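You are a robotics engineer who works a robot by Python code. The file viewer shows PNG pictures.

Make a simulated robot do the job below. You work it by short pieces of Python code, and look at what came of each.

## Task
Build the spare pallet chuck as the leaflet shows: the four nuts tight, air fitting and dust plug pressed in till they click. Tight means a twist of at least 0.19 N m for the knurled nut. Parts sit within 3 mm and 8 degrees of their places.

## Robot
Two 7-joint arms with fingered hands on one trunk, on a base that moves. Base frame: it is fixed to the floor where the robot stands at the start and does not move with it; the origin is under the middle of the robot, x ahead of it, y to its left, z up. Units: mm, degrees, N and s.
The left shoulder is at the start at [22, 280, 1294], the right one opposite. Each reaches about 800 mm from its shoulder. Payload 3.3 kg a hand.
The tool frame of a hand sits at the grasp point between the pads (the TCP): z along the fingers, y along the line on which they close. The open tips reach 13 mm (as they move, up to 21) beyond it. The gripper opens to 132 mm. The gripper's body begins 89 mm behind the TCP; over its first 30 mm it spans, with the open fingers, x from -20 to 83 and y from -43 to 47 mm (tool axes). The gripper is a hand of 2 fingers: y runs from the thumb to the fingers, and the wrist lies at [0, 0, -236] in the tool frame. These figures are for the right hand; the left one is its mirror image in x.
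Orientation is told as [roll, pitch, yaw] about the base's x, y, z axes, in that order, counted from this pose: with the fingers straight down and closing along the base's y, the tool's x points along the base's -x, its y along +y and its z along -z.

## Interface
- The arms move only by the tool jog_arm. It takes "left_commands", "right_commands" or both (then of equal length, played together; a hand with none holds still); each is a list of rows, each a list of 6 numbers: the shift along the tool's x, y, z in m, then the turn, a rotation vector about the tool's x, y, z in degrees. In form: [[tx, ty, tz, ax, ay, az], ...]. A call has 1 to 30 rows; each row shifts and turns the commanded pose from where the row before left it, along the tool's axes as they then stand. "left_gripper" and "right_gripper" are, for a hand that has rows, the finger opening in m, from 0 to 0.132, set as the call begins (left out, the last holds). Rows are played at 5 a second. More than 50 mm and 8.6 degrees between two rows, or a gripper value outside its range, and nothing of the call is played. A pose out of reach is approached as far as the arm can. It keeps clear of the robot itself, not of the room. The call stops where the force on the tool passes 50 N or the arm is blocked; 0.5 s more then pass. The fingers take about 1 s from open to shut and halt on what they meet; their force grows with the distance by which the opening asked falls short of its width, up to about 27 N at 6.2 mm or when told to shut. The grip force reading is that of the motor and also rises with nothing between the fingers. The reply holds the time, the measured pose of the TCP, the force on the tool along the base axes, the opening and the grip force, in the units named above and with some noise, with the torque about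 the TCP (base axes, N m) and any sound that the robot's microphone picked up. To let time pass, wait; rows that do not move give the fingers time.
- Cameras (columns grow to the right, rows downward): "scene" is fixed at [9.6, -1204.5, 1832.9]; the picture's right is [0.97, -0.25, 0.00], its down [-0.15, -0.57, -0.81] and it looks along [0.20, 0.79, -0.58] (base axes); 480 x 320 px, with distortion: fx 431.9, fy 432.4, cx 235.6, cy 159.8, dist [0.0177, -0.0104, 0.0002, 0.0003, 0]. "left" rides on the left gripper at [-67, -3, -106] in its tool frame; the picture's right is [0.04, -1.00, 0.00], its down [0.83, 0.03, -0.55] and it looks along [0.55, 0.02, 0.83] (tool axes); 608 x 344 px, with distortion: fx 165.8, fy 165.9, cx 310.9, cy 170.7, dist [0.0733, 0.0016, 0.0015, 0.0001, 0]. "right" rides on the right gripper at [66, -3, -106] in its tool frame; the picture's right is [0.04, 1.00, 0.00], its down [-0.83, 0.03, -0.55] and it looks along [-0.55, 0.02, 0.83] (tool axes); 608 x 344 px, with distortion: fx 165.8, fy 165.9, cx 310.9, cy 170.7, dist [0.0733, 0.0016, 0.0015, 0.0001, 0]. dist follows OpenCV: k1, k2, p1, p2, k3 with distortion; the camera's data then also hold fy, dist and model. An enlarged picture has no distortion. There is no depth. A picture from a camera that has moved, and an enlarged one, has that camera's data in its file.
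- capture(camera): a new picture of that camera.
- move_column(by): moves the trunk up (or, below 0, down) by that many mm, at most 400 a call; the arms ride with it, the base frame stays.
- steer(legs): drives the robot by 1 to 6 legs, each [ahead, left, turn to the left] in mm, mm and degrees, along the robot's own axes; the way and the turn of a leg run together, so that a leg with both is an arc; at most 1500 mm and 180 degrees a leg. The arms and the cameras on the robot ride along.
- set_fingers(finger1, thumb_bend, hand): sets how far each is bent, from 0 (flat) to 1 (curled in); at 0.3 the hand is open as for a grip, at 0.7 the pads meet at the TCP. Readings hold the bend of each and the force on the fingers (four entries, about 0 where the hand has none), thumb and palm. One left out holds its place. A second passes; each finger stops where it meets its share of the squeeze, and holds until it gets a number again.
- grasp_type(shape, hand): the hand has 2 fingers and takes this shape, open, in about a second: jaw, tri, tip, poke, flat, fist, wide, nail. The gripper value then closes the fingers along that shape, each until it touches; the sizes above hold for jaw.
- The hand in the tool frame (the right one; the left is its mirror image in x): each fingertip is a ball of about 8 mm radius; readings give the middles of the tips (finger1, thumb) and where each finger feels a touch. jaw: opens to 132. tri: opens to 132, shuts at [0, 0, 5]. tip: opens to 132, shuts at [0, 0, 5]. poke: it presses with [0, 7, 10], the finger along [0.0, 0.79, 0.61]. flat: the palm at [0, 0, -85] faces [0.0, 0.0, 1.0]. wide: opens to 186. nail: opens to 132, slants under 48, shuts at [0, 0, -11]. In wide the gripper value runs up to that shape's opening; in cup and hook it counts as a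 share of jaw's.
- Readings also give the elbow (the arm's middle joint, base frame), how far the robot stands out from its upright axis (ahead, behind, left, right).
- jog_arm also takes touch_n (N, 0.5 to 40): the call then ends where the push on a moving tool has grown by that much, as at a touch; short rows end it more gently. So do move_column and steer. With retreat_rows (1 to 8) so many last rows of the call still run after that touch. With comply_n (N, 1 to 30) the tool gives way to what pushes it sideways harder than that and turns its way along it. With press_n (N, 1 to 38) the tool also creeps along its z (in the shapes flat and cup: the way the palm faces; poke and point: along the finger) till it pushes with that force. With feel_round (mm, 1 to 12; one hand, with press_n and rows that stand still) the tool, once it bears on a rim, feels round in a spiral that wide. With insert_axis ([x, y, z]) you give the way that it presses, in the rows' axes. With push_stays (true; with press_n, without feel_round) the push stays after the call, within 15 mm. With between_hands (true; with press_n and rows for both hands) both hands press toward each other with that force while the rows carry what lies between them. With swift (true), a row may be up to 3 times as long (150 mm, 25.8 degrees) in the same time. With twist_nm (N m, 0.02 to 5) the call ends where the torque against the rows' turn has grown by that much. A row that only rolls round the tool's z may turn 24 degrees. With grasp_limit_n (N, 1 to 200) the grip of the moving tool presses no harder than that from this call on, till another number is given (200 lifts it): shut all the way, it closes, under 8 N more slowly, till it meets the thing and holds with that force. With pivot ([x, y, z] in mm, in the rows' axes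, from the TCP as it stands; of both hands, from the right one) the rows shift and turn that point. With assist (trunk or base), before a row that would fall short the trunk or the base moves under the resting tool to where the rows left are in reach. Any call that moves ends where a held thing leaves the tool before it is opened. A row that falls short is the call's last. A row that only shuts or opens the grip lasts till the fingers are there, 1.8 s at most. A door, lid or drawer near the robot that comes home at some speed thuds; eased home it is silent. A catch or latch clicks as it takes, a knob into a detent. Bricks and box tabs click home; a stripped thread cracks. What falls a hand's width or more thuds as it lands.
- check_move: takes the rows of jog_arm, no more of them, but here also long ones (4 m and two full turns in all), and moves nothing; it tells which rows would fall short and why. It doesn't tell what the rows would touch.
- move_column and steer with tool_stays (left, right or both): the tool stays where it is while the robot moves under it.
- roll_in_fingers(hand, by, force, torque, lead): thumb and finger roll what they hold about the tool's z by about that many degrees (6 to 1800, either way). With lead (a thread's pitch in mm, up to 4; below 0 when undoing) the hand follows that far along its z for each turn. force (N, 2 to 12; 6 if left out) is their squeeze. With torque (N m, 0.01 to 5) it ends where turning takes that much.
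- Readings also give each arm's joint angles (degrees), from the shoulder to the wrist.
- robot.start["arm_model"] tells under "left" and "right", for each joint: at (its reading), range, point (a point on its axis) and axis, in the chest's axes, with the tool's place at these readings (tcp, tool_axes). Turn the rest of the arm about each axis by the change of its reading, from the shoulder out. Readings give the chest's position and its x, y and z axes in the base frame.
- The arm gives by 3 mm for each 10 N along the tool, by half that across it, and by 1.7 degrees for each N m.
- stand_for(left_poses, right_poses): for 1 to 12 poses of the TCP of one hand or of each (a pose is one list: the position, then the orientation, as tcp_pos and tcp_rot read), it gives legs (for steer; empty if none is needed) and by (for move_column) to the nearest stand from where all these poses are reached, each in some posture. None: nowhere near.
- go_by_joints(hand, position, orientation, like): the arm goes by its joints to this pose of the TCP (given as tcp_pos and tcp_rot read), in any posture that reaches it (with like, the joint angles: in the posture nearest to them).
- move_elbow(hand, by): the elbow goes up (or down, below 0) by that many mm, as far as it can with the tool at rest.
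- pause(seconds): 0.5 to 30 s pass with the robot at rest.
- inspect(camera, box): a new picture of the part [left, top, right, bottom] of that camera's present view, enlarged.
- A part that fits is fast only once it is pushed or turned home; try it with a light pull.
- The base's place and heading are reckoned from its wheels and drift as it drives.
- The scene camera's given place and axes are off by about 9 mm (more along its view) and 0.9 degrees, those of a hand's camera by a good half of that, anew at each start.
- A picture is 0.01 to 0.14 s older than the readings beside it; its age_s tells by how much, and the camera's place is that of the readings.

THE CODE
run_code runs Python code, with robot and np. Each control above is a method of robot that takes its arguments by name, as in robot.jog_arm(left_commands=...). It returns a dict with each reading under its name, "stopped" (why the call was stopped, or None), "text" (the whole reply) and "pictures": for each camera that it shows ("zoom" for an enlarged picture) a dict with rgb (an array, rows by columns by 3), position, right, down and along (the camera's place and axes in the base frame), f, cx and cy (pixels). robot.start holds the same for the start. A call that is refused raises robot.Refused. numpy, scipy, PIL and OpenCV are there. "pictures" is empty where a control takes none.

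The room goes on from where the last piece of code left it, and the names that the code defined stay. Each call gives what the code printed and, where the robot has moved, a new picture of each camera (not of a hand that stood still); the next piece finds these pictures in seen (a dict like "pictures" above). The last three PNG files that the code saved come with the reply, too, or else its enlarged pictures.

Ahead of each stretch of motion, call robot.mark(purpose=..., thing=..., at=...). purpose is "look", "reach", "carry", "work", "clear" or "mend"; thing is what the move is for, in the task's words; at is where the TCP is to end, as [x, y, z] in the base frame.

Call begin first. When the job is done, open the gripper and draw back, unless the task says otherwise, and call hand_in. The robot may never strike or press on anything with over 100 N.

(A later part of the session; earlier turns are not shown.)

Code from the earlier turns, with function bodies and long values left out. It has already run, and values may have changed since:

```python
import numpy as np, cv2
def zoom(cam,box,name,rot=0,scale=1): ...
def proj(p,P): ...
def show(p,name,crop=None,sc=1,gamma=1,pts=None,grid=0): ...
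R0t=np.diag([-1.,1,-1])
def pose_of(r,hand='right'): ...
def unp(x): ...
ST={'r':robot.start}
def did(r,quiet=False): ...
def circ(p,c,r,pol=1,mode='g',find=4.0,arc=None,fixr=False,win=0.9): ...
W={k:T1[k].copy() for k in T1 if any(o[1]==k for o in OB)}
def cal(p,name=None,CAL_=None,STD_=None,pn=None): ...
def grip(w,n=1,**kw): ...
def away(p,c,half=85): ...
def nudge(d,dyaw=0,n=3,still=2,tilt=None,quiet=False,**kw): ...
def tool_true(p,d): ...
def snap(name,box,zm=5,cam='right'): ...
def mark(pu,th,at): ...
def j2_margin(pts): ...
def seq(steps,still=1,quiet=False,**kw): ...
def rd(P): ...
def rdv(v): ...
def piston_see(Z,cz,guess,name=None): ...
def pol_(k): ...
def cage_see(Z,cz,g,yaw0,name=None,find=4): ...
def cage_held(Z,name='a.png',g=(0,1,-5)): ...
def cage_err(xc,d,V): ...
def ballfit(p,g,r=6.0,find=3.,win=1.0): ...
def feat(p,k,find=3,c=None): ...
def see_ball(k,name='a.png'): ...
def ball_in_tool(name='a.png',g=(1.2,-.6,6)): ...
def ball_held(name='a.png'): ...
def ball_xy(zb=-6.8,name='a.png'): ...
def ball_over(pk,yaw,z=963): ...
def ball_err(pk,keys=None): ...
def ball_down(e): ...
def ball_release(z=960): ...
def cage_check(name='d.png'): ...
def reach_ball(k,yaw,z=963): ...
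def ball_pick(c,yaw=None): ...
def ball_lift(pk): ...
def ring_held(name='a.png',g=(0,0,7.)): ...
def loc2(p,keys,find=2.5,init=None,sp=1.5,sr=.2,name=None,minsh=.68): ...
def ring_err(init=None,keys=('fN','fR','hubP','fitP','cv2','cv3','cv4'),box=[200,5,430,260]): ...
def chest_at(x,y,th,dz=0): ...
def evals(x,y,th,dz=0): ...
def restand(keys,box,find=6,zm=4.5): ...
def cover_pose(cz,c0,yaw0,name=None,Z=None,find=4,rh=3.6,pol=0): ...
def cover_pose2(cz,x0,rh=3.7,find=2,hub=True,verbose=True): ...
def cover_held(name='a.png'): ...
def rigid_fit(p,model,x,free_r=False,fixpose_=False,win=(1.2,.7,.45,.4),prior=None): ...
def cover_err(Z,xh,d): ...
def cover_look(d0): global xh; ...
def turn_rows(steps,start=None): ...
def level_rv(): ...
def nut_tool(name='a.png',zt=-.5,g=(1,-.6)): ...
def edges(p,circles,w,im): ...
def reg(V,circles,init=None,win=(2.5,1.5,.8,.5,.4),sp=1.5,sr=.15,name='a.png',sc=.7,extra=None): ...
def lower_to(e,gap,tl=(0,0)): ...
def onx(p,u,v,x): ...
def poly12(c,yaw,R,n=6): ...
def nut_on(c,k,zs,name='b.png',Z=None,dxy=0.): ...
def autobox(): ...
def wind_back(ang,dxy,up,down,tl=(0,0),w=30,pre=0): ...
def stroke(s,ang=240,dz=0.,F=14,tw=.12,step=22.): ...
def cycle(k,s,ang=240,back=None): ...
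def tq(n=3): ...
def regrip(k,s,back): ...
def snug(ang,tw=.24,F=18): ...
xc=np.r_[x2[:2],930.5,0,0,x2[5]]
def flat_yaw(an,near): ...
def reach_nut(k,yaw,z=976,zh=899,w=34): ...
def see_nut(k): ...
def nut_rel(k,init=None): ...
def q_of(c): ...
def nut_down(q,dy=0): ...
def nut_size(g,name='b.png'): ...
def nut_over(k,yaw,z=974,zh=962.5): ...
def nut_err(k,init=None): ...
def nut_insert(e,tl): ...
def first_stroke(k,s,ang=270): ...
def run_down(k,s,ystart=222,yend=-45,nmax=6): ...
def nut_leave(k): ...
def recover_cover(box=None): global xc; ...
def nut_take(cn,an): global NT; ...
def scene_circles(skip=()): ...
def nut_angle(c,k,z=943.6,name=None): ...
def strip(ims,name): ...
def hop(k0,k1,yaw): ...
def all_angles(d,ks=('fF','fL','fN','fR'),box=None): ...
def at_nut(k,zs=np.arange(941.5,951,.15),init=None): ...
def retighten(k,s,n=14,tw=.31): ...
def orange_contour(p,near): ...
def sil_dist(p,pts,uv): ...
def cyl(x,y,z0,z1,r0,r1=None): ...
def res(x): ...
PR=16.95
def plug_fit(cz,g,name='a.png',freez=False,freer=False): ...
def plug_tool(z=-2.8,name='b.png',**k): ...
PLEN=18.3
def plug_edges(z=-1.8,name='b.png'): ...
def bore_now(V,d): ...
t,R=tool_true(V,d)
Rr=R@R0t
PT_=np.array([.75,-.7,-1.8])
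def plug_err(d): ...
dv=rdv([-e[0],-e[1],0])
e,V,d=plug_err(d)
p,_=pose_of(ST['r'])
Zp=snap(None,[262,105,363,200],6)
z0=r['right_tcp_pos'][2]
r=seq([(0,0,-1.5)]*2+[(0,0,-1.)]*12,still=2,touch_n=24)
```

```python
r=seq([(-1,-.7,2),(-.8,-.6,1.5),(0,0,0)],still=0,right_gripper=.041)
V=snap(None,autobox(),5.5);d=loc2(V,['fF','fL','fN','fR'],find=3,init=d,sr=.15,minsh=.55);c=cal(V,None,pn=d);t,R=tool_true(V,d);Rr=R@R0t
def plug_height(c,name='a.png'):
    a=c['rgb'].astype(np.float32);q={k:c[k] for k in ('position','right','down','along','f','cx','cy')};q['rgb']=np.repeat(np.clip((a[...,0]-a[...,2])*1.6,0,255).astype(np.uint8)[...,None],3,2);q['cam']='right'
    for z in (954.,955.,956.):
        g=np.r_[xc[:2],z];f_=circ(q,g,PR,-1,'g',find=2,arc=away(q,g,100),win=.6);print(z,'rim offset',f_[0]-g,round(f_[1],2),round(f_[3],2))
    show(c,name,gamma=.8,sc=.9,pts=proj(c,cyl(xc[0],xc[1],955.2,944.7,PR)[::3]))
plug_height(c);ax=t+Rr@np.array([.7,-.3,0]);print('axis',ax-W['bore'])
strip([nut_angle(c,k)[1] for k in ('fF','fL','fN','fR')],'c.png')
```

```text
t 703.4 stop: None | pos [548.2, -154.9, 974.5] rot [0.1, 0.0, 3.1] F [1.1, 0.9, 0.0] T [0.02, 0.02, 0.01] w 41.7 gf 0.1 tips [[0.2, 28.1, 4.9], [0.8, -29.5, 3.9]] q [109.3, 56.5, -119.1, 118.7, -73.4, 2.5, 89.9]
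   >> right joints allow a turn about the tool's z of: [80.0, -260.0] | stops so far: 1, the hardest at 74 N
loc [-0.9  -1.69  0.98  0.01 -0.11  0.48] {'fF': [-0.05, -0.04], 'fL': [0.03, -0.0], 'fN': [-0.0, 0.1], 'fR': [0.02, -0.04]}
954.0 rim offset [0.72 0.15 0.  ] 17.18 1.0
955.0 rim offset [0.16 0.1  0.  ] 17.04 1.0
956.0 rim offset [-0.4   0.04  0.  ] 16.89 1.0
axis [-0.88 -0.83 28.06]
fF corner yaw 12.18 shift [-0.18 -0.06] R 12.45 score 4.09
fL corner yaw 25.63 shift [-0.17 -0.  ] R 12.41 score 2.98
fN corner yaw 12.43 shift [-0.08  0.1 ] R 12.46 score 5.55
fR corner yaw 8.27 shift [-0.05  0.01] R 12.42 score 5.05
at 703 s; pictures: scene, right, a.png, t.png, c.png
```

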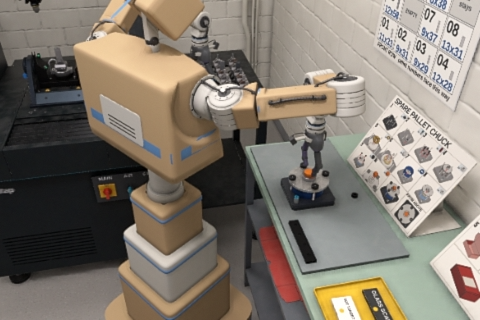

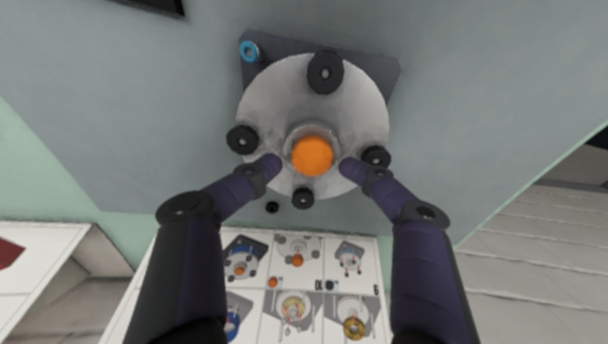

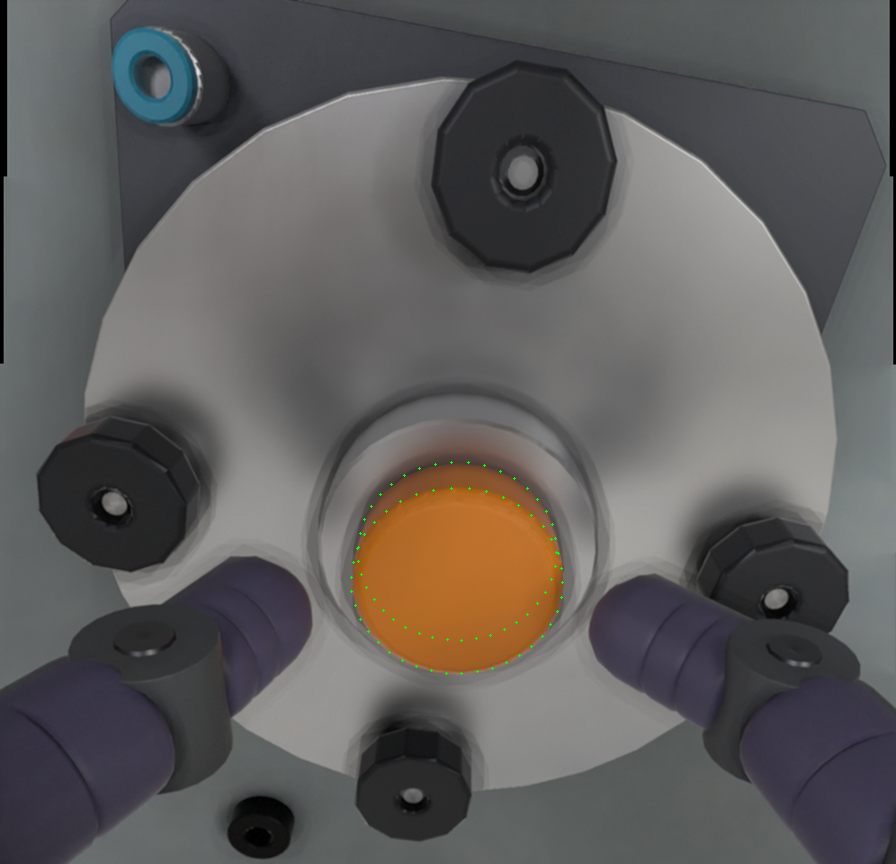

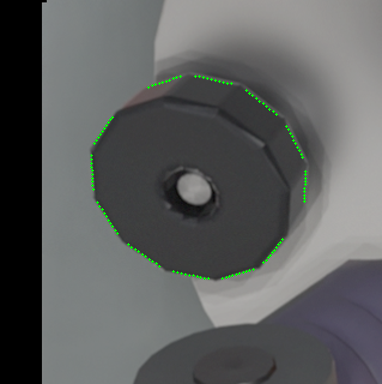

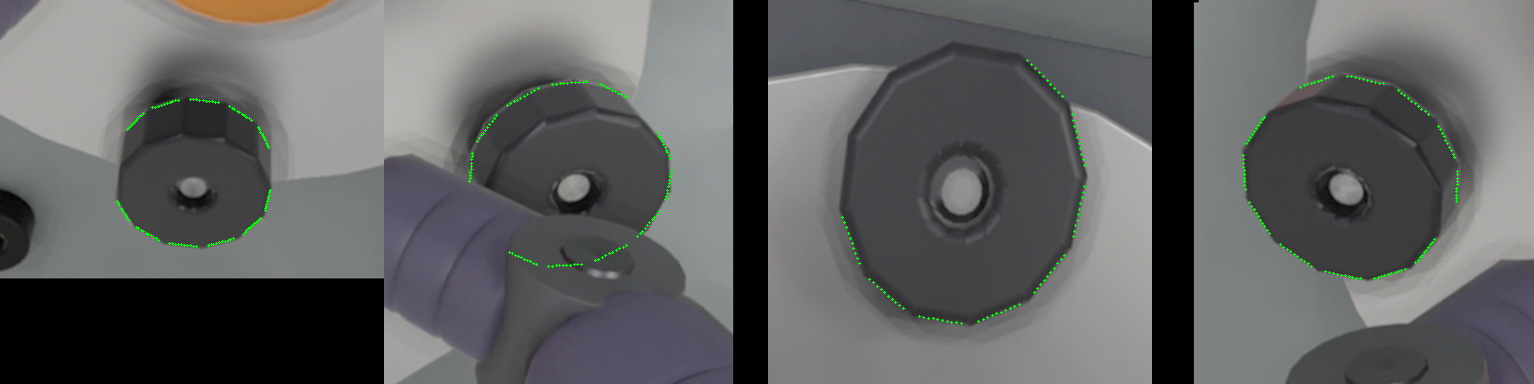

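```python
e=ax-W['bore'];dv=rdv([-e[0],-e[1],0]);dz=958.7-ax[2]
r=seq([(dv[0]*.5,dv[1]*.5,dz*.2),(dv[0]*.5,dv[1]*.5,dz*.3),(0,0,dz*.3),(0,0,dz*.13),(0,0,dz*.07)],still=0,touch_n=3);print(r['right_finger forces'])
r=grip(0,1,grasp_limit_n=10);print(r['right_finger forces'],r.get('right_touch'));z0=r['right_tcp_pos'][2]
r=seq([(0,0,.6)]*4,still=3);print('rose',r['right_tcp_pos'][2]-z0,r.get('right_mean force'),r['right_finger forces'],r.get('right_touch'))
V=snap(None,autobox(),5.5);d=loc2(V,['fF','fL','fN','fR'],find=3,init=d,sr=.15,minsh=.55);plug_height(cal(V,None,pn=d))
```

```text
t 704.7 stop: None | pos [549.9, -152.8, 960.2] rot [0.1, 0.0, 3.1] F [-0.8, -0.8, 0.0] T [0.01, 0.03, 0.01] w 42.1 gf 0.1 tips [[0.2, 28.1, 4.9], [0.8, -29.5, 3.9]] q [106.7, 55.9, -119.6, 117.1, -71.6, 0.7, 89.0]
   >> right joints allow a turn about the tool's z of: [80.0, -260.0] | stops so far: 1, the hardest at 74 N
[0.0, 0.1, 0.0, 0.0, 0.0, 0.0]
t 706.0 stop: None | pos [548.1, -156.6, 960.5] rot [-0.1, 0.0, 3.1] F [-0.1, -2.2, 5.3] T [-0.06, -0.01, 0.01] w 24.5 gf 4.9 tips [[0.0, 25.3, 5.3], [0.3, -18.6, 4.6]] q [106.9, 56.0, -119.5, 117.4, -71.9, 0.7, 89.1]
   >> right joints allow a turn about the tool's z of: [80.0, -260.0] | heard: pop | stops so far: 1, the hardest at 74 N
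[0.1, 0.0, 0.0, 0.1, 0.1, 0.1] None
t 707.6 stop: None | pos [548.9, -154.5, 962.7] rot [0.0, 0.0, 3.1] F [0.2, -1.7, -0.7] T [0.0, 0.01, 0.0] w 23.2 gf 9.6 tips [[-0.5, 20.3, 6.0], [-0.1, -18.5, 3.8]] q [107.1, 56.0, -119.4, 117.5, -72.1, 0.9, 89.2]
   >> right joints allow a turn about the tool's z of: [80.0, -260.0] | stops so far: 1, the hardest at 74 N
rose 2.2000000000000455 [-0.34, -1.49, -0.51] [8.2, 0.0, 0.0, 0.0, 9.7, 0.0] [[0.1, 17.5, 5.7], [0.0, -14.9, 5.1]]
loc [-0.94 -1.6   1.39  0.03 -0.14  0.43] {'fF': [-0.06, -0.07], 'fL': [0.01, 0.0], 'fN': [0.0, 0.11], 'fR': [0.03, -0.05]}
954.0 rim offset [ 1.94 -1.94  0.  ] 16.69 0.21
955.0 rim offset [4.04 0.75 0.  ] 16.17 0.36
956.0 rim offset [2.38 1.13 0.  ] 17.04 0.66
at 708 s; pictures: scene, right, a.png
```

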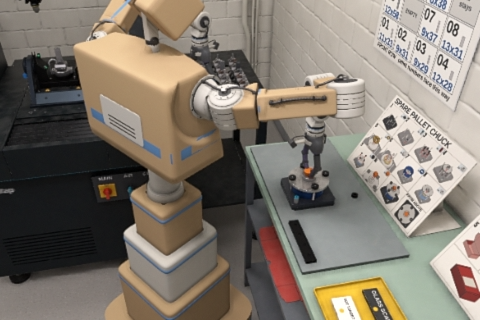

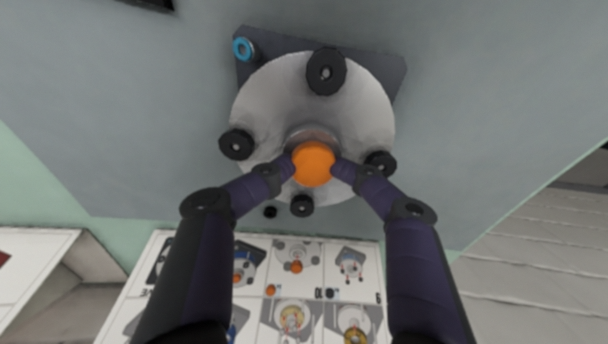

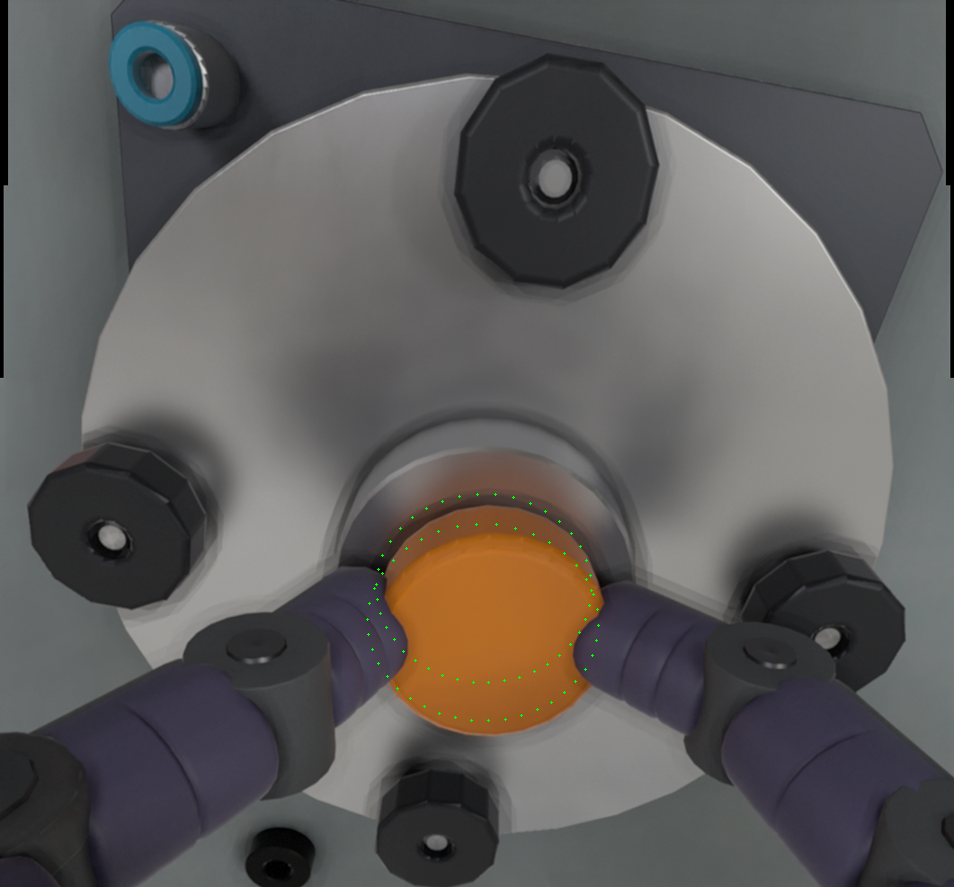

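```python
p,_=pose_of(ST['r']);mark('mend','dust plug',[p[0],p[1],970])
r=seq([(0,0,1.5),(0,0,2.5),(0,0,3),(0,0,2)],still=1);print(r['right_finger forces'],r.get('right_touch'))
pt,pn=plug_edges();plug_tool(-1.8,freez=True,name=None)
V=snap(None,autobox(),5.5);d=loc2(V,['fF','fL','fN','fR'],find=3,init=d,sr=.15,minsh=.55);t,R=tool_true(V,d);print(t-W['bore'])
zoom('scene',[296,160,320,184],'c.png',scale=1.6)
```

```text
t 708.7 stop: None | pos [549.0, -154.2, 971.2] rot [0.1, 0.0, 3.1] F [-0.1, -0.2, 0.7] T [0.0, -0.05, 0.01] w 23.1 gf 10.1 tips [[-0.5, 20.3, 6.0], [0.2, -17.0, 4.6]] q [108.5, 56.4, -118.7, 118.1, -73.3, 2.1, 89.5]
   >> right joints allow a turn about the tool's z of: [80.0, -260.0] | stops so far: 1, the hardest at 74 N
[9.4, 0.1, 0.0, 0.0, 9.4, 0.0] [[-0.2, 18.1, 4.7], [-0.3, -15.2, 4.9]]
plug top [ 0.88  1.26 -1.8 ] 0.91 lower edge [  0.87   1.45 -12.3 ] 0.97
plug [ 0.94  0.02 -1.88 16.95] median px 7.06
loc [-0.95 -0.91  0.76  0.02 -0.13  0.49] {'fF': [-0.04, -0.05], 'fL': [0.03, -0.03], 'fN': [-0.02, 0.11], 'fR': [0.03, -0.03]}
[-0.27  0.17 25.38]
at 709 s; pictures: scene, right, b.png, c.png
```

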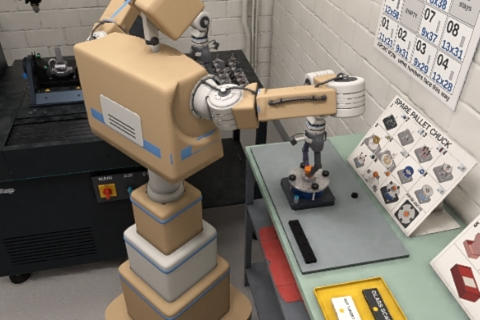

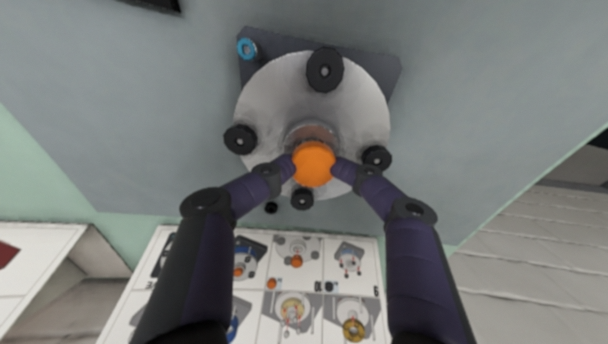

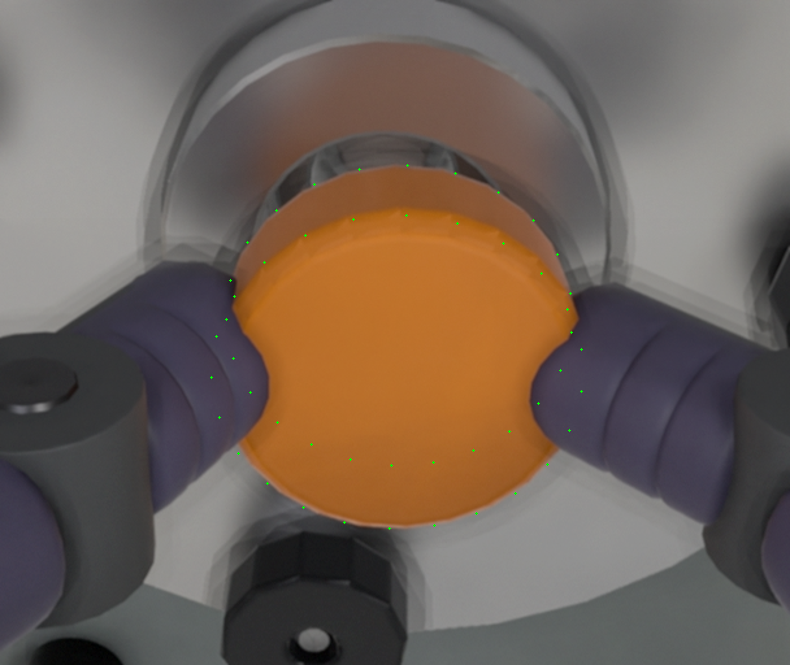

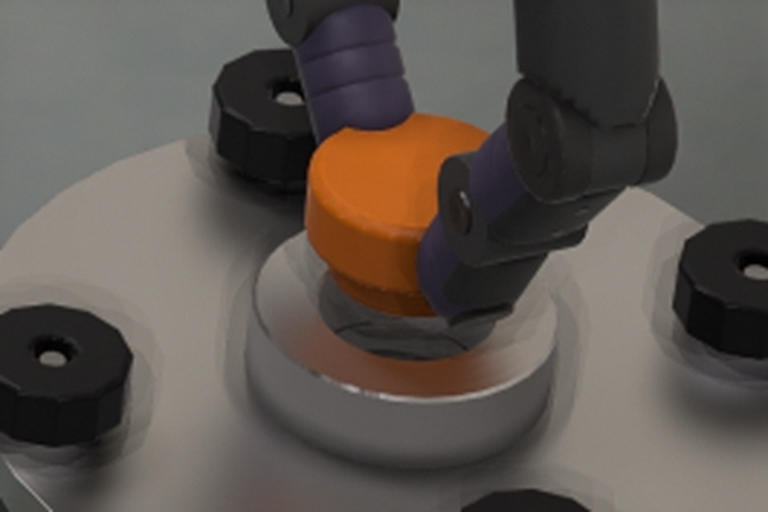

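```python
Rr=R@R0t;PT_=np.array([.88,1.35,-1.8]);e=t+Rr@(PT_-[0,0,PLEN])-W['bore'];print(e)
r=nudge(rdv([-e[0],-e[1],2.5-e[2]]),n=3,still=1)
pt,pn=plug_edges();PT_=np.r_[(pt[:2]+pn[:2])/2,-1.8];e,V,d=plug_err(d);assert np.linalg.norm(e[:2])<1.3
t,R=tool_true(V,d);dz=960.3-t[2];dv=rdv([-e[0],-e[1],0]);print(dz)
r=seq([(dv[0],dv[1],-.5)]+[(0,0,(dz+.5)/7)]*7,still=1,touch_n=3.5);print(r['right_finger forces'],r.get('right_touch'))
pt,pn=plug_edges();e,V,d=plug_err(d);t,R=tool_true(V,d);print(t-W['bore'])
```

```text
[0.53 1.55 5.28]
t 709.6 stop: None | pos [550.0, -155.0, 969.3] rot [0.1, 0.0, 3.1] F [-0.3, 0.9, -0.3] T [-0.03, -0.01, -0.03] w 23.1 gf 9.9 tips [[-0.5, 20.3, 6.0], [0.2, -17.0, 4.6]] q [108.1, 56.6, -118.9, 118.0, -73.1, 1.7, 89.2]
   >> right joints allow a turn about the tool's z of: [80.0, -260.0] | stops so far: 1, the hardest at 74 N
plug top [ 0.9   1.23 -1.8 ] 0.86 lower edge [  0.88   1.49 -12.3 ] 0.97
loc [-1.51 -2.2   0.49  0.01 -0.11  0.48] {'fF': [-0.05, -0.06], 'fL': [0.02, -0.01], 'fN': [-0.01, 0.1], 'fR': [0.03, -0.03]}
stem bottom - bore [0.38 0.04 2.88] [-0.02  0.07]
-7.378786718484207
t 711.6 stop: None | pos [549.2, -155.3, 961.2] rot [0.1, 0.0, 3.1] F [0.1, -0.2, -0.7] T [0.01, 0.01, 0.0] w 23.1 gf 10.5 tips [[-0.5, 20.3, 6.0], [0.2, -17.0, 4.6]] q [106.8, 56.4, -119.1, 117.6, -72.2, 0.7, 89.0]
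   >> right joints allow a turn about the tool's z of: [80.0, -260.0] | stops so far: 1, the hardest at 74 N
[9.5, 0.1, 0.1, 0.0, 9.5, 0.0] [[0.1, 17.5, 4.8], [-0.4, -15.4, 5.4]]
plug top [ 0.88  1.29 -1.8 ] 0.91 lower edge [  0.98   1.57 -12.3 ] 1.0
loc [-1.32 -1.78  0.34  0.03 -0.12  0.43] {'fF': [-0.06, -0.09], 'fL': [-0.01, 0.01], 'fN': [0.02, 0.1], 'fR': [0.02, -0.04]}
stem bottom - bore [-0.15 -0.01 -4.84] [-0.03  0.04]
[-0.96 -1.41 15.26]
at 712 s; pictures: scene, right, b.png
```

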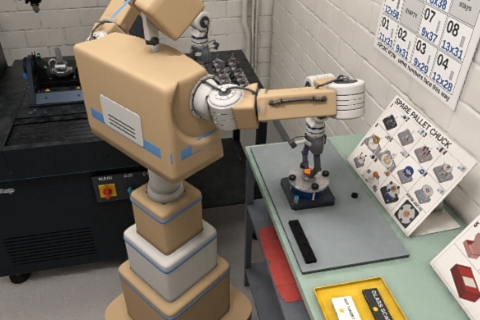

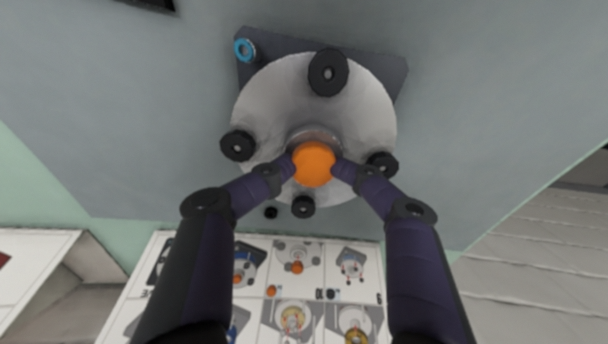

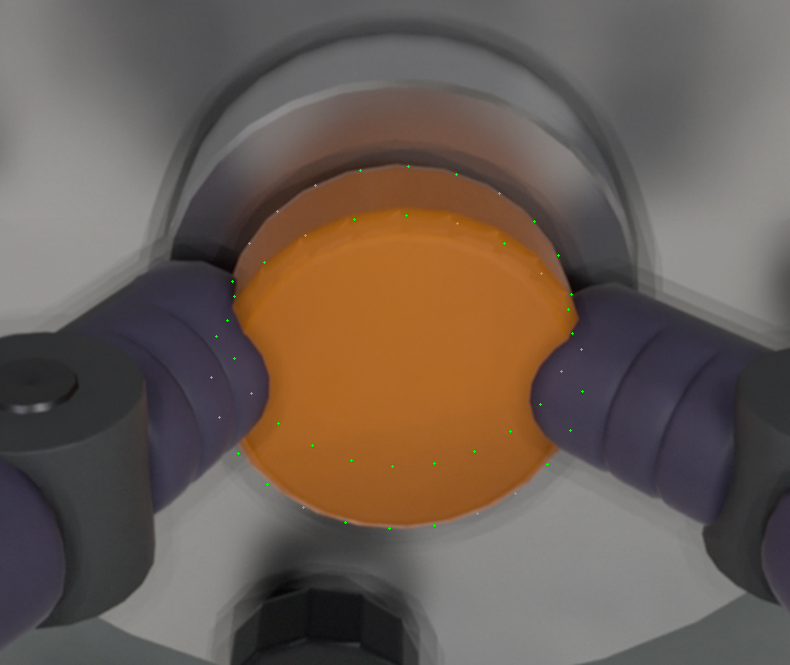

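```python
p,_=pose_of(ST['r']);mark('work','dust plug',[p[0],p[1],970])
r=seq([(0,0,0),(0,0,2),(0,0,5),(0,0,6),(0,0,3.5)],still=0,right_gripper=.040)
V=snap(None,autobox(),5.5);d=loc2(V,['fF','fL','fN','fR'],find=3,init=d,sr=.15,minsh=.55);c=cal(V,None,pn=d);t,R=tool_true(V,d);print('TCP',t-W['bore'])
def plug_z(c):
    a=c['rgb'].astype(np.float32);q={k:c[k] for k in ('position','right','down','along','f','cx','cy')};q['rgb']=np.repeat(np.clip((a[...,0]-a[...,2])*1.6,0,255).astype(np.uint8)[...,None],3,2);q['cam']='right'
    g=np.r_[xc[:2],956.];f_=circ(q,g,PR,-1,'g',find=3,arc=away(q,g,70),win=.6,fixr=True);v=g-c['position'];u=v[:2]/np.linalg.norm(v[:2]);k=np.linalg.norm(v[:2])/-v[2]
    o=(f_[0]-g)[:2];z=956+(o@u)/k;print('plug rim z',round(z,2),'side offset',round(float(u[0]*o[1]-u[1]*o[0]),2),round(f_[3],2));return z
zp=plug_z(c);assert zp<959.6 and t[2]>zp+1.2+15.3
r=did(robot.jog_arm(right_commands=[[0]*6]*2,right_gripper=0.,grasp_limit_n=20));z0=r['right_tcp_pos'][2]
r=seq([(0,0,-1.5)]*2+[(0,0,-1.)]*16,still=2,touch_n=31);print('sank',z0-r['right_tcp_pos'][2],r['right_finger forces'],r.get('right_touch'))
```

```text
t 713.6 stop: None | pos [548.8, -155.1, 977.0] rot [0.1, 0.0, 3.1] F [0.4, 0.5, 0.4] T [-0.04, 0.02, 0.0] w 40.4 gf 0.1 tips [[0.4, 27.8, 4.1], [-0.1, -29.0, 5.2]] q [109.1, 57.0, -117.9, 118.7, -74.5, 2.8, 89.7]
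   >> right joints allow a turn about the tool's z of: [80.0, -260.0] | stops so far: 1, the hardest at 74 N
loc [-1.75 -1.42  0.34  0.01 -0.12  0.46] {'fF': [-0.05, -0.04], 'fL': [0.03, -0.03], 'fN': [-0.02, 0.13], 'fR': [0.03, -0.04]}
TCP [-1.05 -1.61 31.24]
plug rim z 956.36 side offset 0.4 1.0
t 715.8 stop: None | pos [548.7, -155.2, 977.0] rot [0.1, 0.0, 3.1] F [0.5, 0.2, 1.1] T [0.0, 0.02, 0.02] w 0.0 gf 19.8 tips [[-0.1, 7.0, 5.6], [-0.4, -4.4, 4.2]] q [109.1, 57.0, -117.9, 118.8, -74.5, 2.8, 89.7]
   >> right joints allow a turn about the tool's z of: [80.0, -260.0] | stops so far: 1, the hardest at 74 N
t 720.0 stop: stopped in row 18 (right hand): the force on the tool changed by as much as was asked; the commanded pose now lies on the row's line, as far along as the tool got | pos [549.6, -155.4, 971.3] rot [0.1, -0.1, 3.1] F [0.3, 0.9, 2.9] T [-0.03, -0.02, 0.01] w 0.0 gf 20.4 tips [[0.6, 6.2, 4.5], [-0.4, -4.4, 4.2]] q [107.8, 56.9, -117.6, 118.3, -74.1, 1.9, 89.3]
   >> right joints allow a turn about the tool's z of: [80.0, -260.0] | heard: snap | stops so far: 1, the hardest at 74 N | stopped in row 18 (right hand): the force on the tool changed by as much as was asked; the commanded pose now lies on the row's line, as far along as the tool got
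sank 5.7000000000000455 [0.0, 0.0, 0.1, 0.0, 0.0, 0.1] None
at 720 s; pictures: scene, right, 2851_zoom.png, 2852_zoom.png, 2853_zoom.png
```

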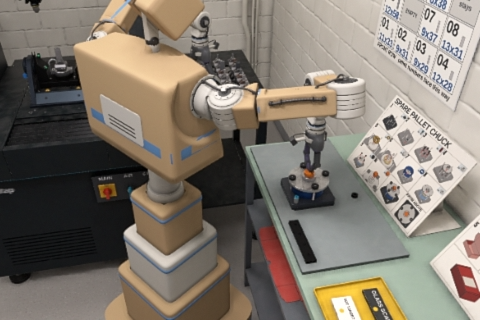

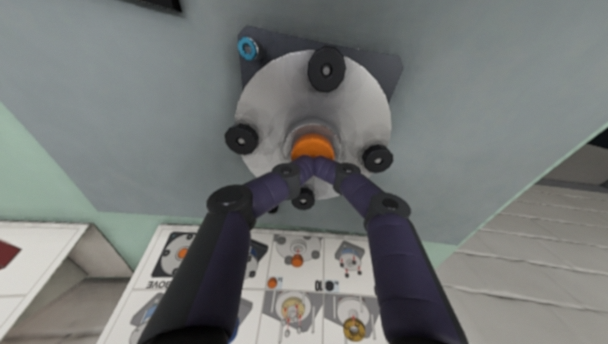

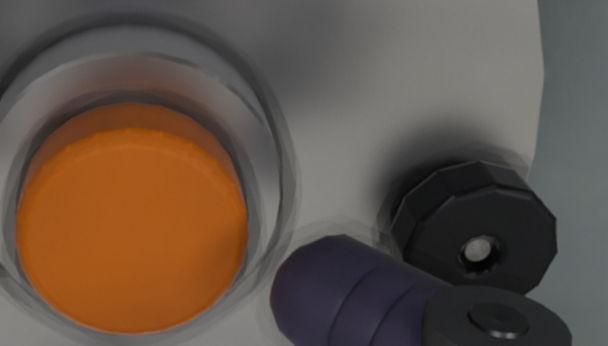

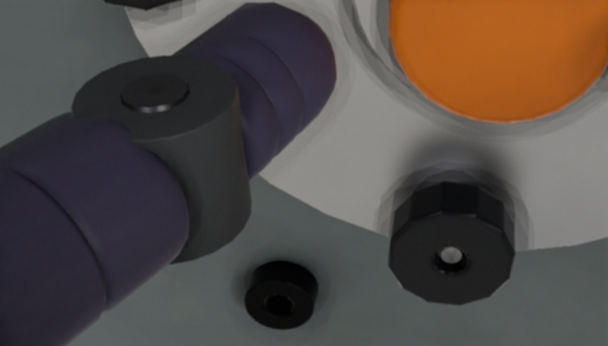

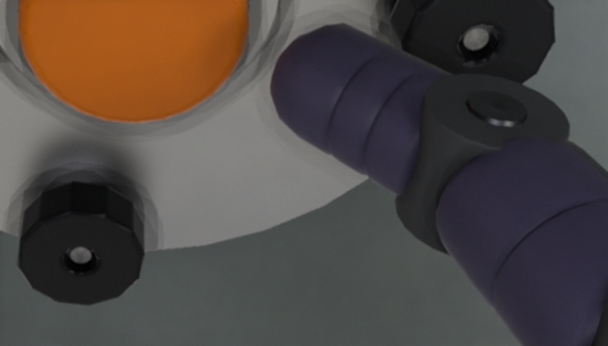

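```python
import inspect as _ins
mark('work','dust plug',[549.6,-155.4,962.5])
seq([[0,0,2.5],[0,0,1.0]],still=2,right_gripper=.041)
V=snap(None,autobox(),5.5); d=loc2(V,['fF','fL','fN','fR'],find=3,init=d,sr=.15,minsh=.55); c=cal(V,None,pn=d); t,R=tool_true(V,d); plug_z(c)
print('true tcp',t,'read',pose_of(ST['r'])[0],'axis',t+R@R0t@np.array([.7,-.3,0]),'bore',W['bore'])
print(ST['r']['right_fingertips'],ST['r']['right_gripper_width'])
show(c,'a.png',sc=.8,gamma=.7)
zoom('scene',[285,160,335,200],'b.png',scale=2)
```

```text
t 720.9 stop: None | pos [546.9, -155.9, 973.1] rot [0.1, 0.0, 3.1] F [0.2, 0.5, 0.0] T [0.01, 0.03, -0.01] w 41.2 gf 0.0 tips [[-0.2, 28.2, 4.8], [0.3, -28.9, 4.8]] q [108.1, 56.9, -117.5, 118.6, -74.3, 2.1, 89.7]
   >> right joints allow a turn about the tool's z of: [80.0, -260.0] | stops so far: 1, the hardest at 74 N
loc [-0.69 -0.39  0.95  0.03 -0.13  0.47] {'fF': [-0.04, -0.04], 'fL': [0.02, -0.02], 'fN': [-0.01, 0.11], 'fR': [0.02, -0.04]}
plug rim z 955.16 side offset 0.14 1.0
true tcp [ 547.67 -154.77  972.13] read [ 546.9 -155.9  973.1] axis [ 548.39 -155.03  972.13] bore [ 549.49 -153.55  944.7 ]
[[-0.2, 28.2, 4.8], [0.3, -28.9, 4.8]] 41.2
at 721 s; pictures: scene, right, a.png, b.png
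```

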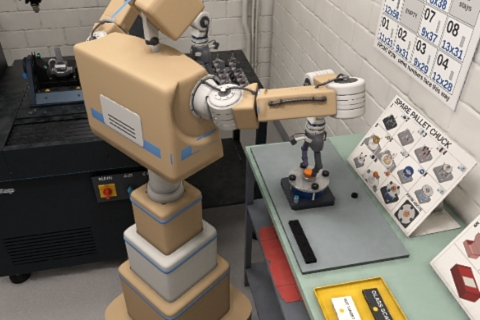

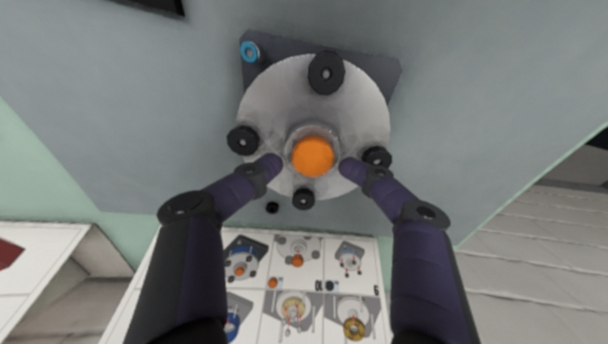

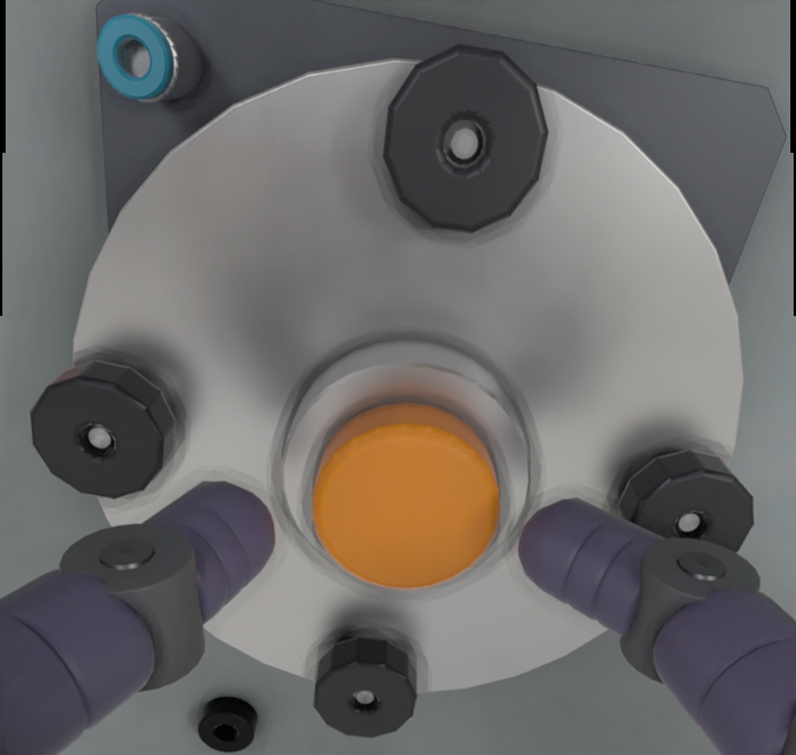

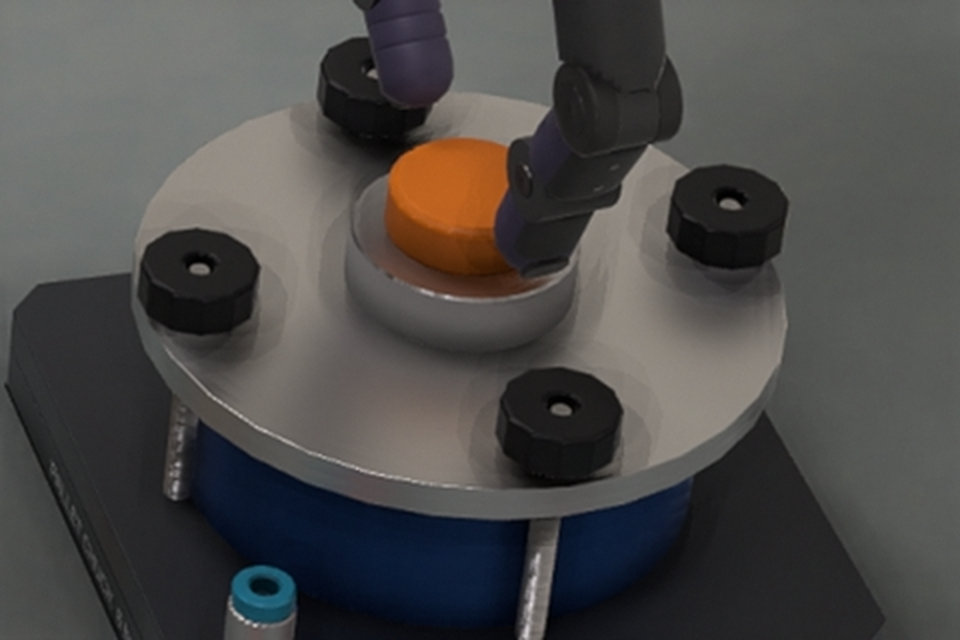

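```python
ax_=t+R@R0t@np.array([.7,-.3,0]); e=W['bore'][:2]-ax_[:2]; dz=960.9-t[2]
print(e,dz)
seq([[e[0]*.6,e[1]*.6,dz*.35],[e[0]*.4,e[1]*.4,dz*.4],[0,0,dz*.25]],still=2,touch_n=4)
V=snap(None,autobox(),5.5); d=loc2(V,['fF','fL','fN','fR'],find=3,init=d,sr=.15,minsh=.55); c=cal(V,None,pn=d); t,R=tool_true(V,d); plug_z(c)
print('true tcp',t,'read',pose_of(ST['r'])[0],'axis',t+R@R0t@np.array([.7,-.3,0]),'bore',W['bore'])
show(c,'a.png',sc=.8,gamma=.7)
zoom('scene',[295,165,325,190],'b.png',scale=2)
```

```text
[1.11 1.47] -11.225174630893434
t 722.1 stop: None | pos [549.1, -153.7, 962.5] rot [0.1, 0.0, 3.1] F [-0.3, 0.7, -0.2] T [0.03, -0.03, 0.03] w 41.1 gf 0.1 tips [[-0.2, 28.2, 4.8], [0.3, -28.9, 4.8]] q [106.1, 56.3, -117.9, 117.3, -72.9, 0.7, 88.9]
   >> right joints allow a turn about the tool's z of: [80.0, -260.0] | stops so far: 1, the hardest at 74 N
loc [-1.36 -1.18  1.12  0.02 -0.13  0.43] {'fF': [-0.05, -0.07], 'fN': [0.0, 0.11], 'fR': [0.03, -0.04]}
plug rim z 955.15 side offset 0.13 1.0
true tcp [ 549.35 -153.29  960.93] read [ 549.1 -153.7  962.5] axis [ 550.07 -153.54  960.93] bore [ 549.49 -153.55  944.7 ]
at 722 s; pictures: scene, right, a.png, b.png
```

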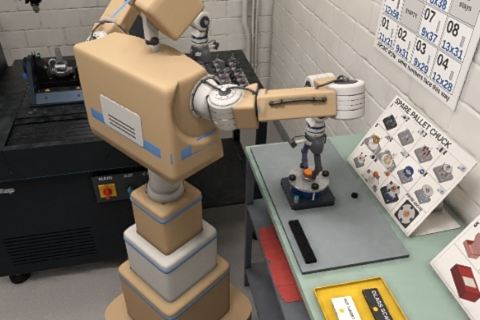

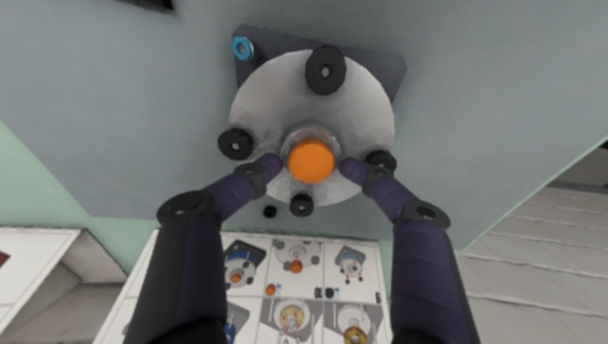

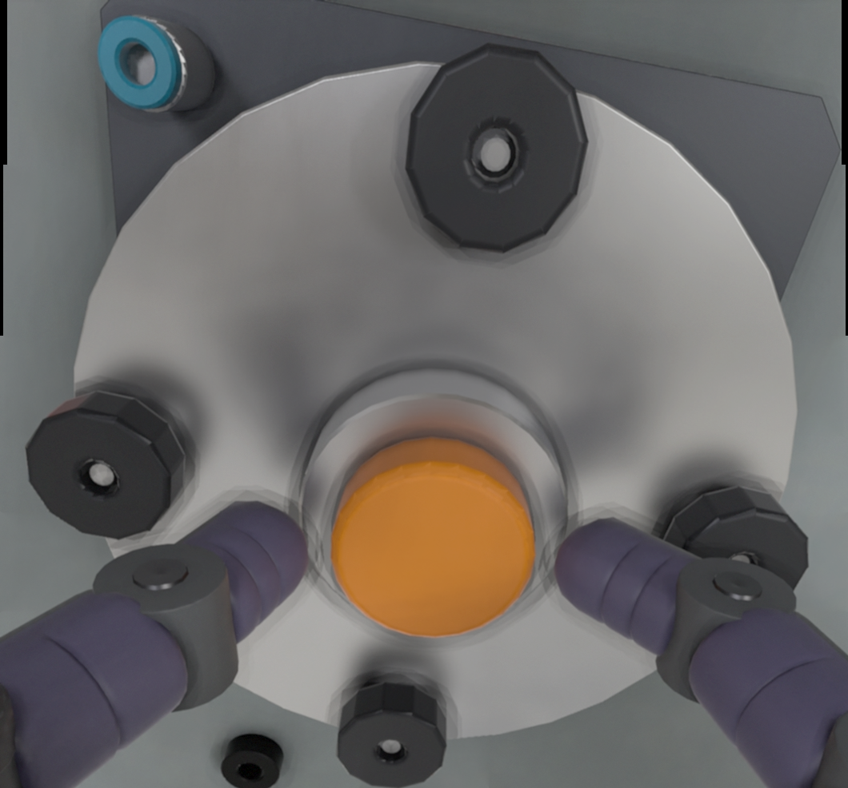

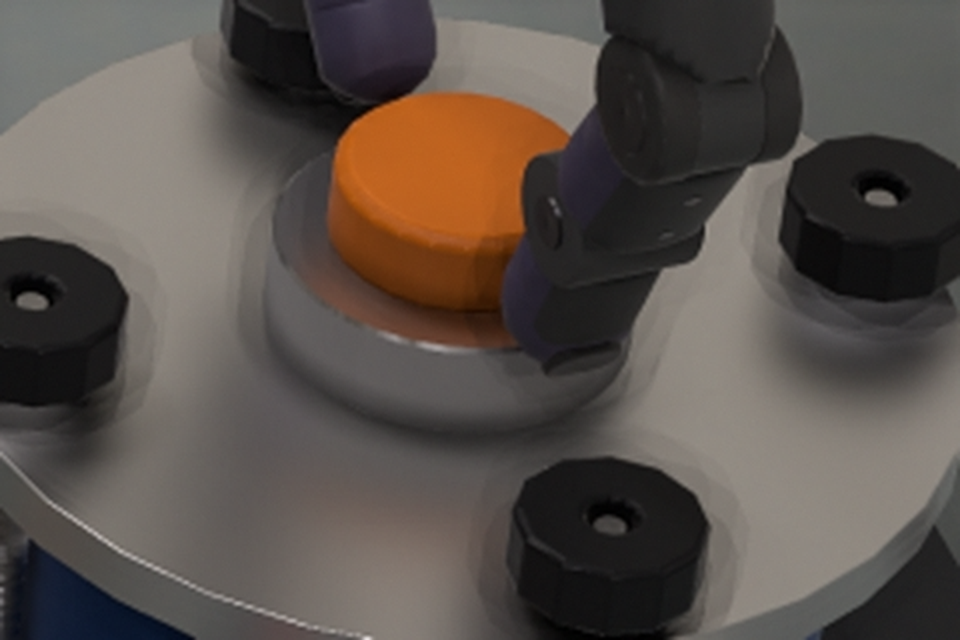

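```python
grip(0,n=2,grasp_limit_n=7)
print(ST['r']['text'][ST['r']['text'].find('right_tcp_pos'):][:700])
V=snap(None,autobox(),5.5); d=loc2(V,['fF','fL','fN','fR'],find=3,init=d,sr=.15,minsh=.55); c=cal(V,None,pn=d); t,R=tool_true(V,d); plug_z(c)
print('true tcp',t)
zoom('scene',[295,165,325,190],'b.png',scale=2)
```

```text
t 723.5 stop: None | pos [549.1, -153.6, 962.7] rot [0.1, 0.0, 3.1] F [-0.2, 0.1, -0.2] T [-0.02, 0.0, 0.01] w 29.3 gf 6.7 tips [[-0.3, 22.5, 5.0], [-0.4, -23.2, 5.5]] q [106.1, 56.3, -117.8, 117.3, -72.9, 0.7, 88.9]
   >> right joints allow a turn about the tool's z of: [80.0, -260.0] | stops so far: 1, the hardest at 74 N
right_tcp_pos: [549.1, -153.6, 962.7]
right_tcp_rot: [0.1, 0.0, 3.1]
right_contact_force: [-0.2, 0.1, -0.2]
right_mean force: [-0.06, -0.17, 0.4]
right_ft_torque: [-0.02, 0.0, 0.01]
right_gripper_width: 29.3
right_gripper_force: 6.7
right_shape: tip
right_bend: [0.61, 0.61]
right_finger forces: [6.1, 0.1, 0.0, 0.0, 6.1, 0.0]
right_fingertips: [[-0.3, 22.5, 5.0], [-0.4, -23.2, 5.5]]
right_touch: [[-0.5, 16.9, 6.3], [0.0, -16.8, 6.0]]
right_joint angles: [106.1, 56.3, -117.8, 117.3, -72.9, 0.7, 88.9]
right_elbow: [521.7, -347.2, 1330.8]
right joints allow a turn about the tool's z of: [80.0, -260.0]
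trunk travel left (down, up): [-574.0, 187.0]
robot x, y, heading: [79.2, -28.3, 32.8]
stands o
loc [-1.39 -1.28  1.3   0.01 -0.13  0.44] {'fF': [-0.04, -0.08], 'fN': [-0.0, 0.11], 'fR': [0.03, -0.03]}
plug rim z 955.08 side offset 0.15 1.0
true tcp [ 549.36 -153.22  960.92]
at 723 s; pictures: scene, right, b.png
```

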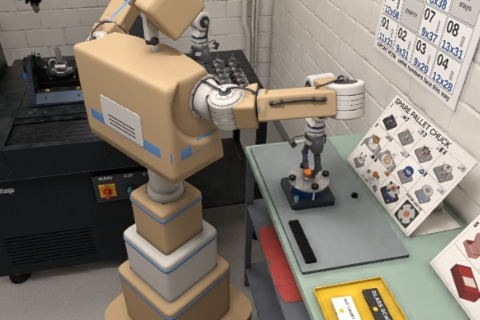

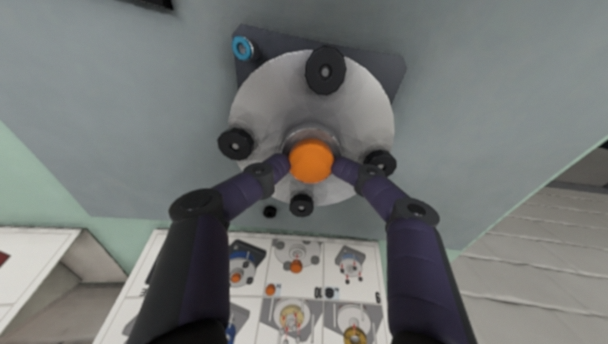

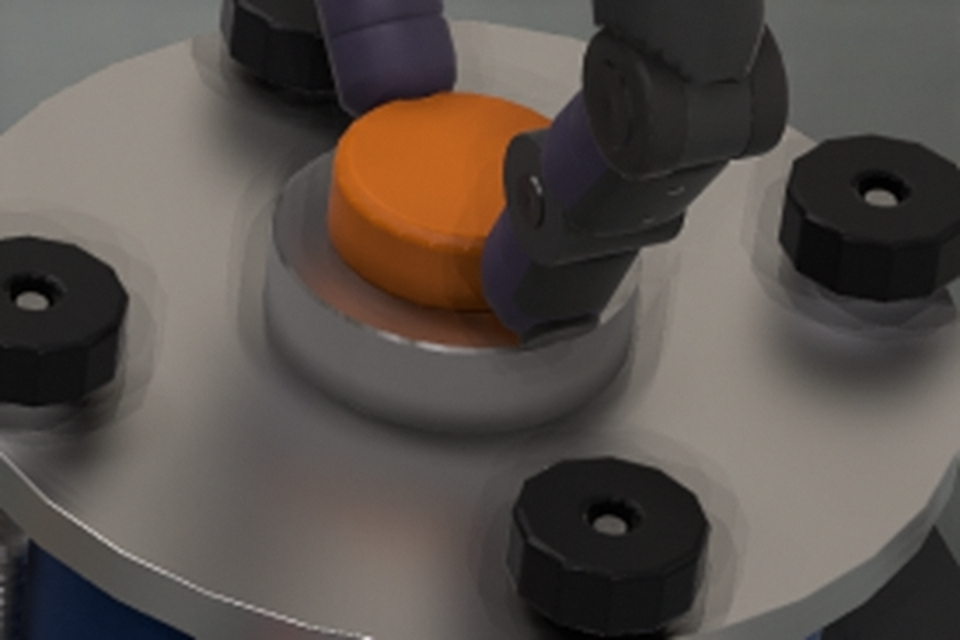

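```python
seq([[0,0,.5]]*3,still=3)
r=ST['r'];print(r.get('right_mean force'),r.get('heard'),r['right_touch'] if 'right_touch' in r else None,r['right_finger forces'])
V=snap(None,autobox(),5.5); d=loc2(V,['fF','fL','fN','fR'],find=3,init=d,sr=.15,minsh=.55); c=cal(V,None,pn=d); t,R=tool_true(V,d); plug_z(c)
print('true tcp',t)
zoom('scene',[295,165,325,190],'b.png',scale=2)
```

```text
t 724.7 stop: None | pos [551.5, -153.2, 963.7] rot [0.1, 0.0, 3.1] F [-1.4, -0.1, -3.1] T [-0.01, 0.0, 0.04] w 28.5 gf 7.0 tips [[-0.3, 22.5, 5.0], [-0.4, -23.2, 5.5]] q [106.2, 56.3, -117.8, 117.2, -73.0, 0.9, 88.9]
   >> right joints allow a turn about the tool's z of: [80.0, -260.0] | stops so far: 1, the hardest at 74 N
[-0.89, 0.14, -2.06] None [[-0.2, 17.6, 6.0], [-0.2, -17.0, 6.7]] [5.6, 0.0, 0.0, 0.0, 5.0, 0.1]
loc [-1.66 -3.12  0.2  -0.   -0.14  0.44] {'fF': [-0.02, -0.07], 'fL': [-0.02, -0.01], 'fN': [0.01, 0.11], 'fR': [0.01, -0.03]}
plug rim z 955.14 side offset 0.11 0.98
true tcp [ 549.62 -153.27  961.8 ]
at 725 s; pictures: scene, b.png
```

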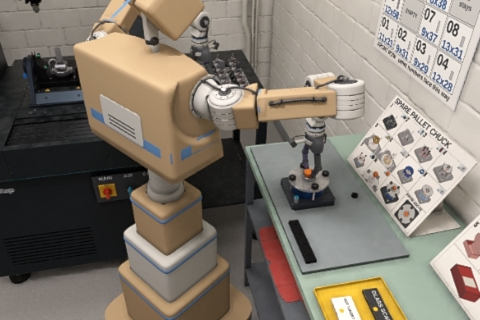

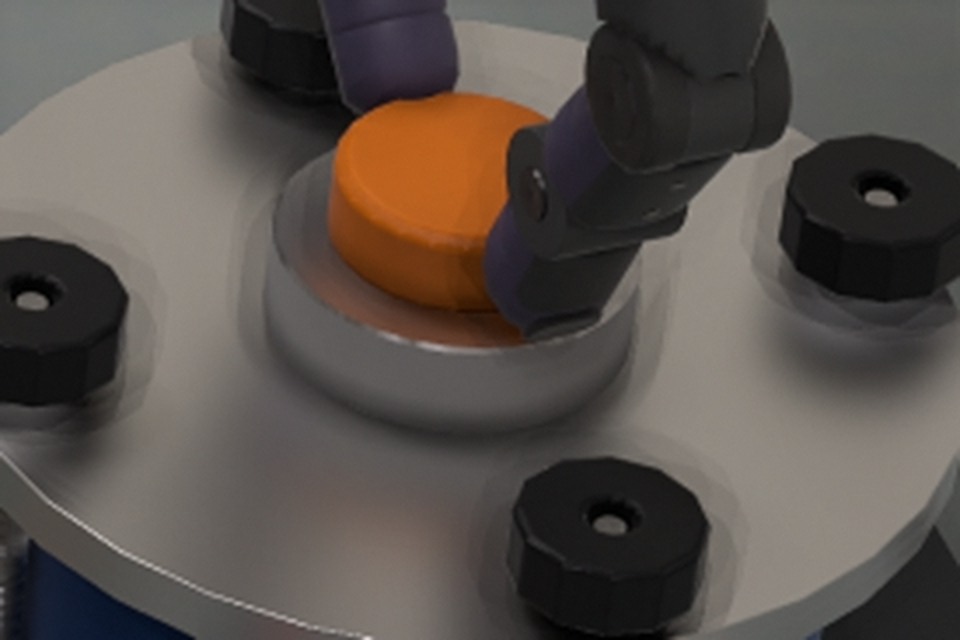

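```python
p0=pose_of(ST['r'])[0]
print(j2_margin([(549.5,-153.5,z,3.1) for z in (965,990,1020)]))
mark('clear','dust plug',[p0[0],p0[1],1018])
seq([[0,0,0],[0,0,0],[0,0,6],[0,0,14],[0,0,20],[0,0,14]],still=2,right_gripper=.11,grasp_limit_n=200) if False else None
print({k:W[k] for k in ('fF','fL','fN','fR')})
```

```text
[39, 38, 38]
{'fF': array([ 607.87, -156.75,  942.4 ]), 'fL': array([552.75, -95.81, 942.4 ]), 'fN': array([ 491.81, -150.92,  942.4 ]), 'fR': array([ 546.93, -211.86,  942.4 ])}
at 725 s; pictures: none, as the robot has not moved
```

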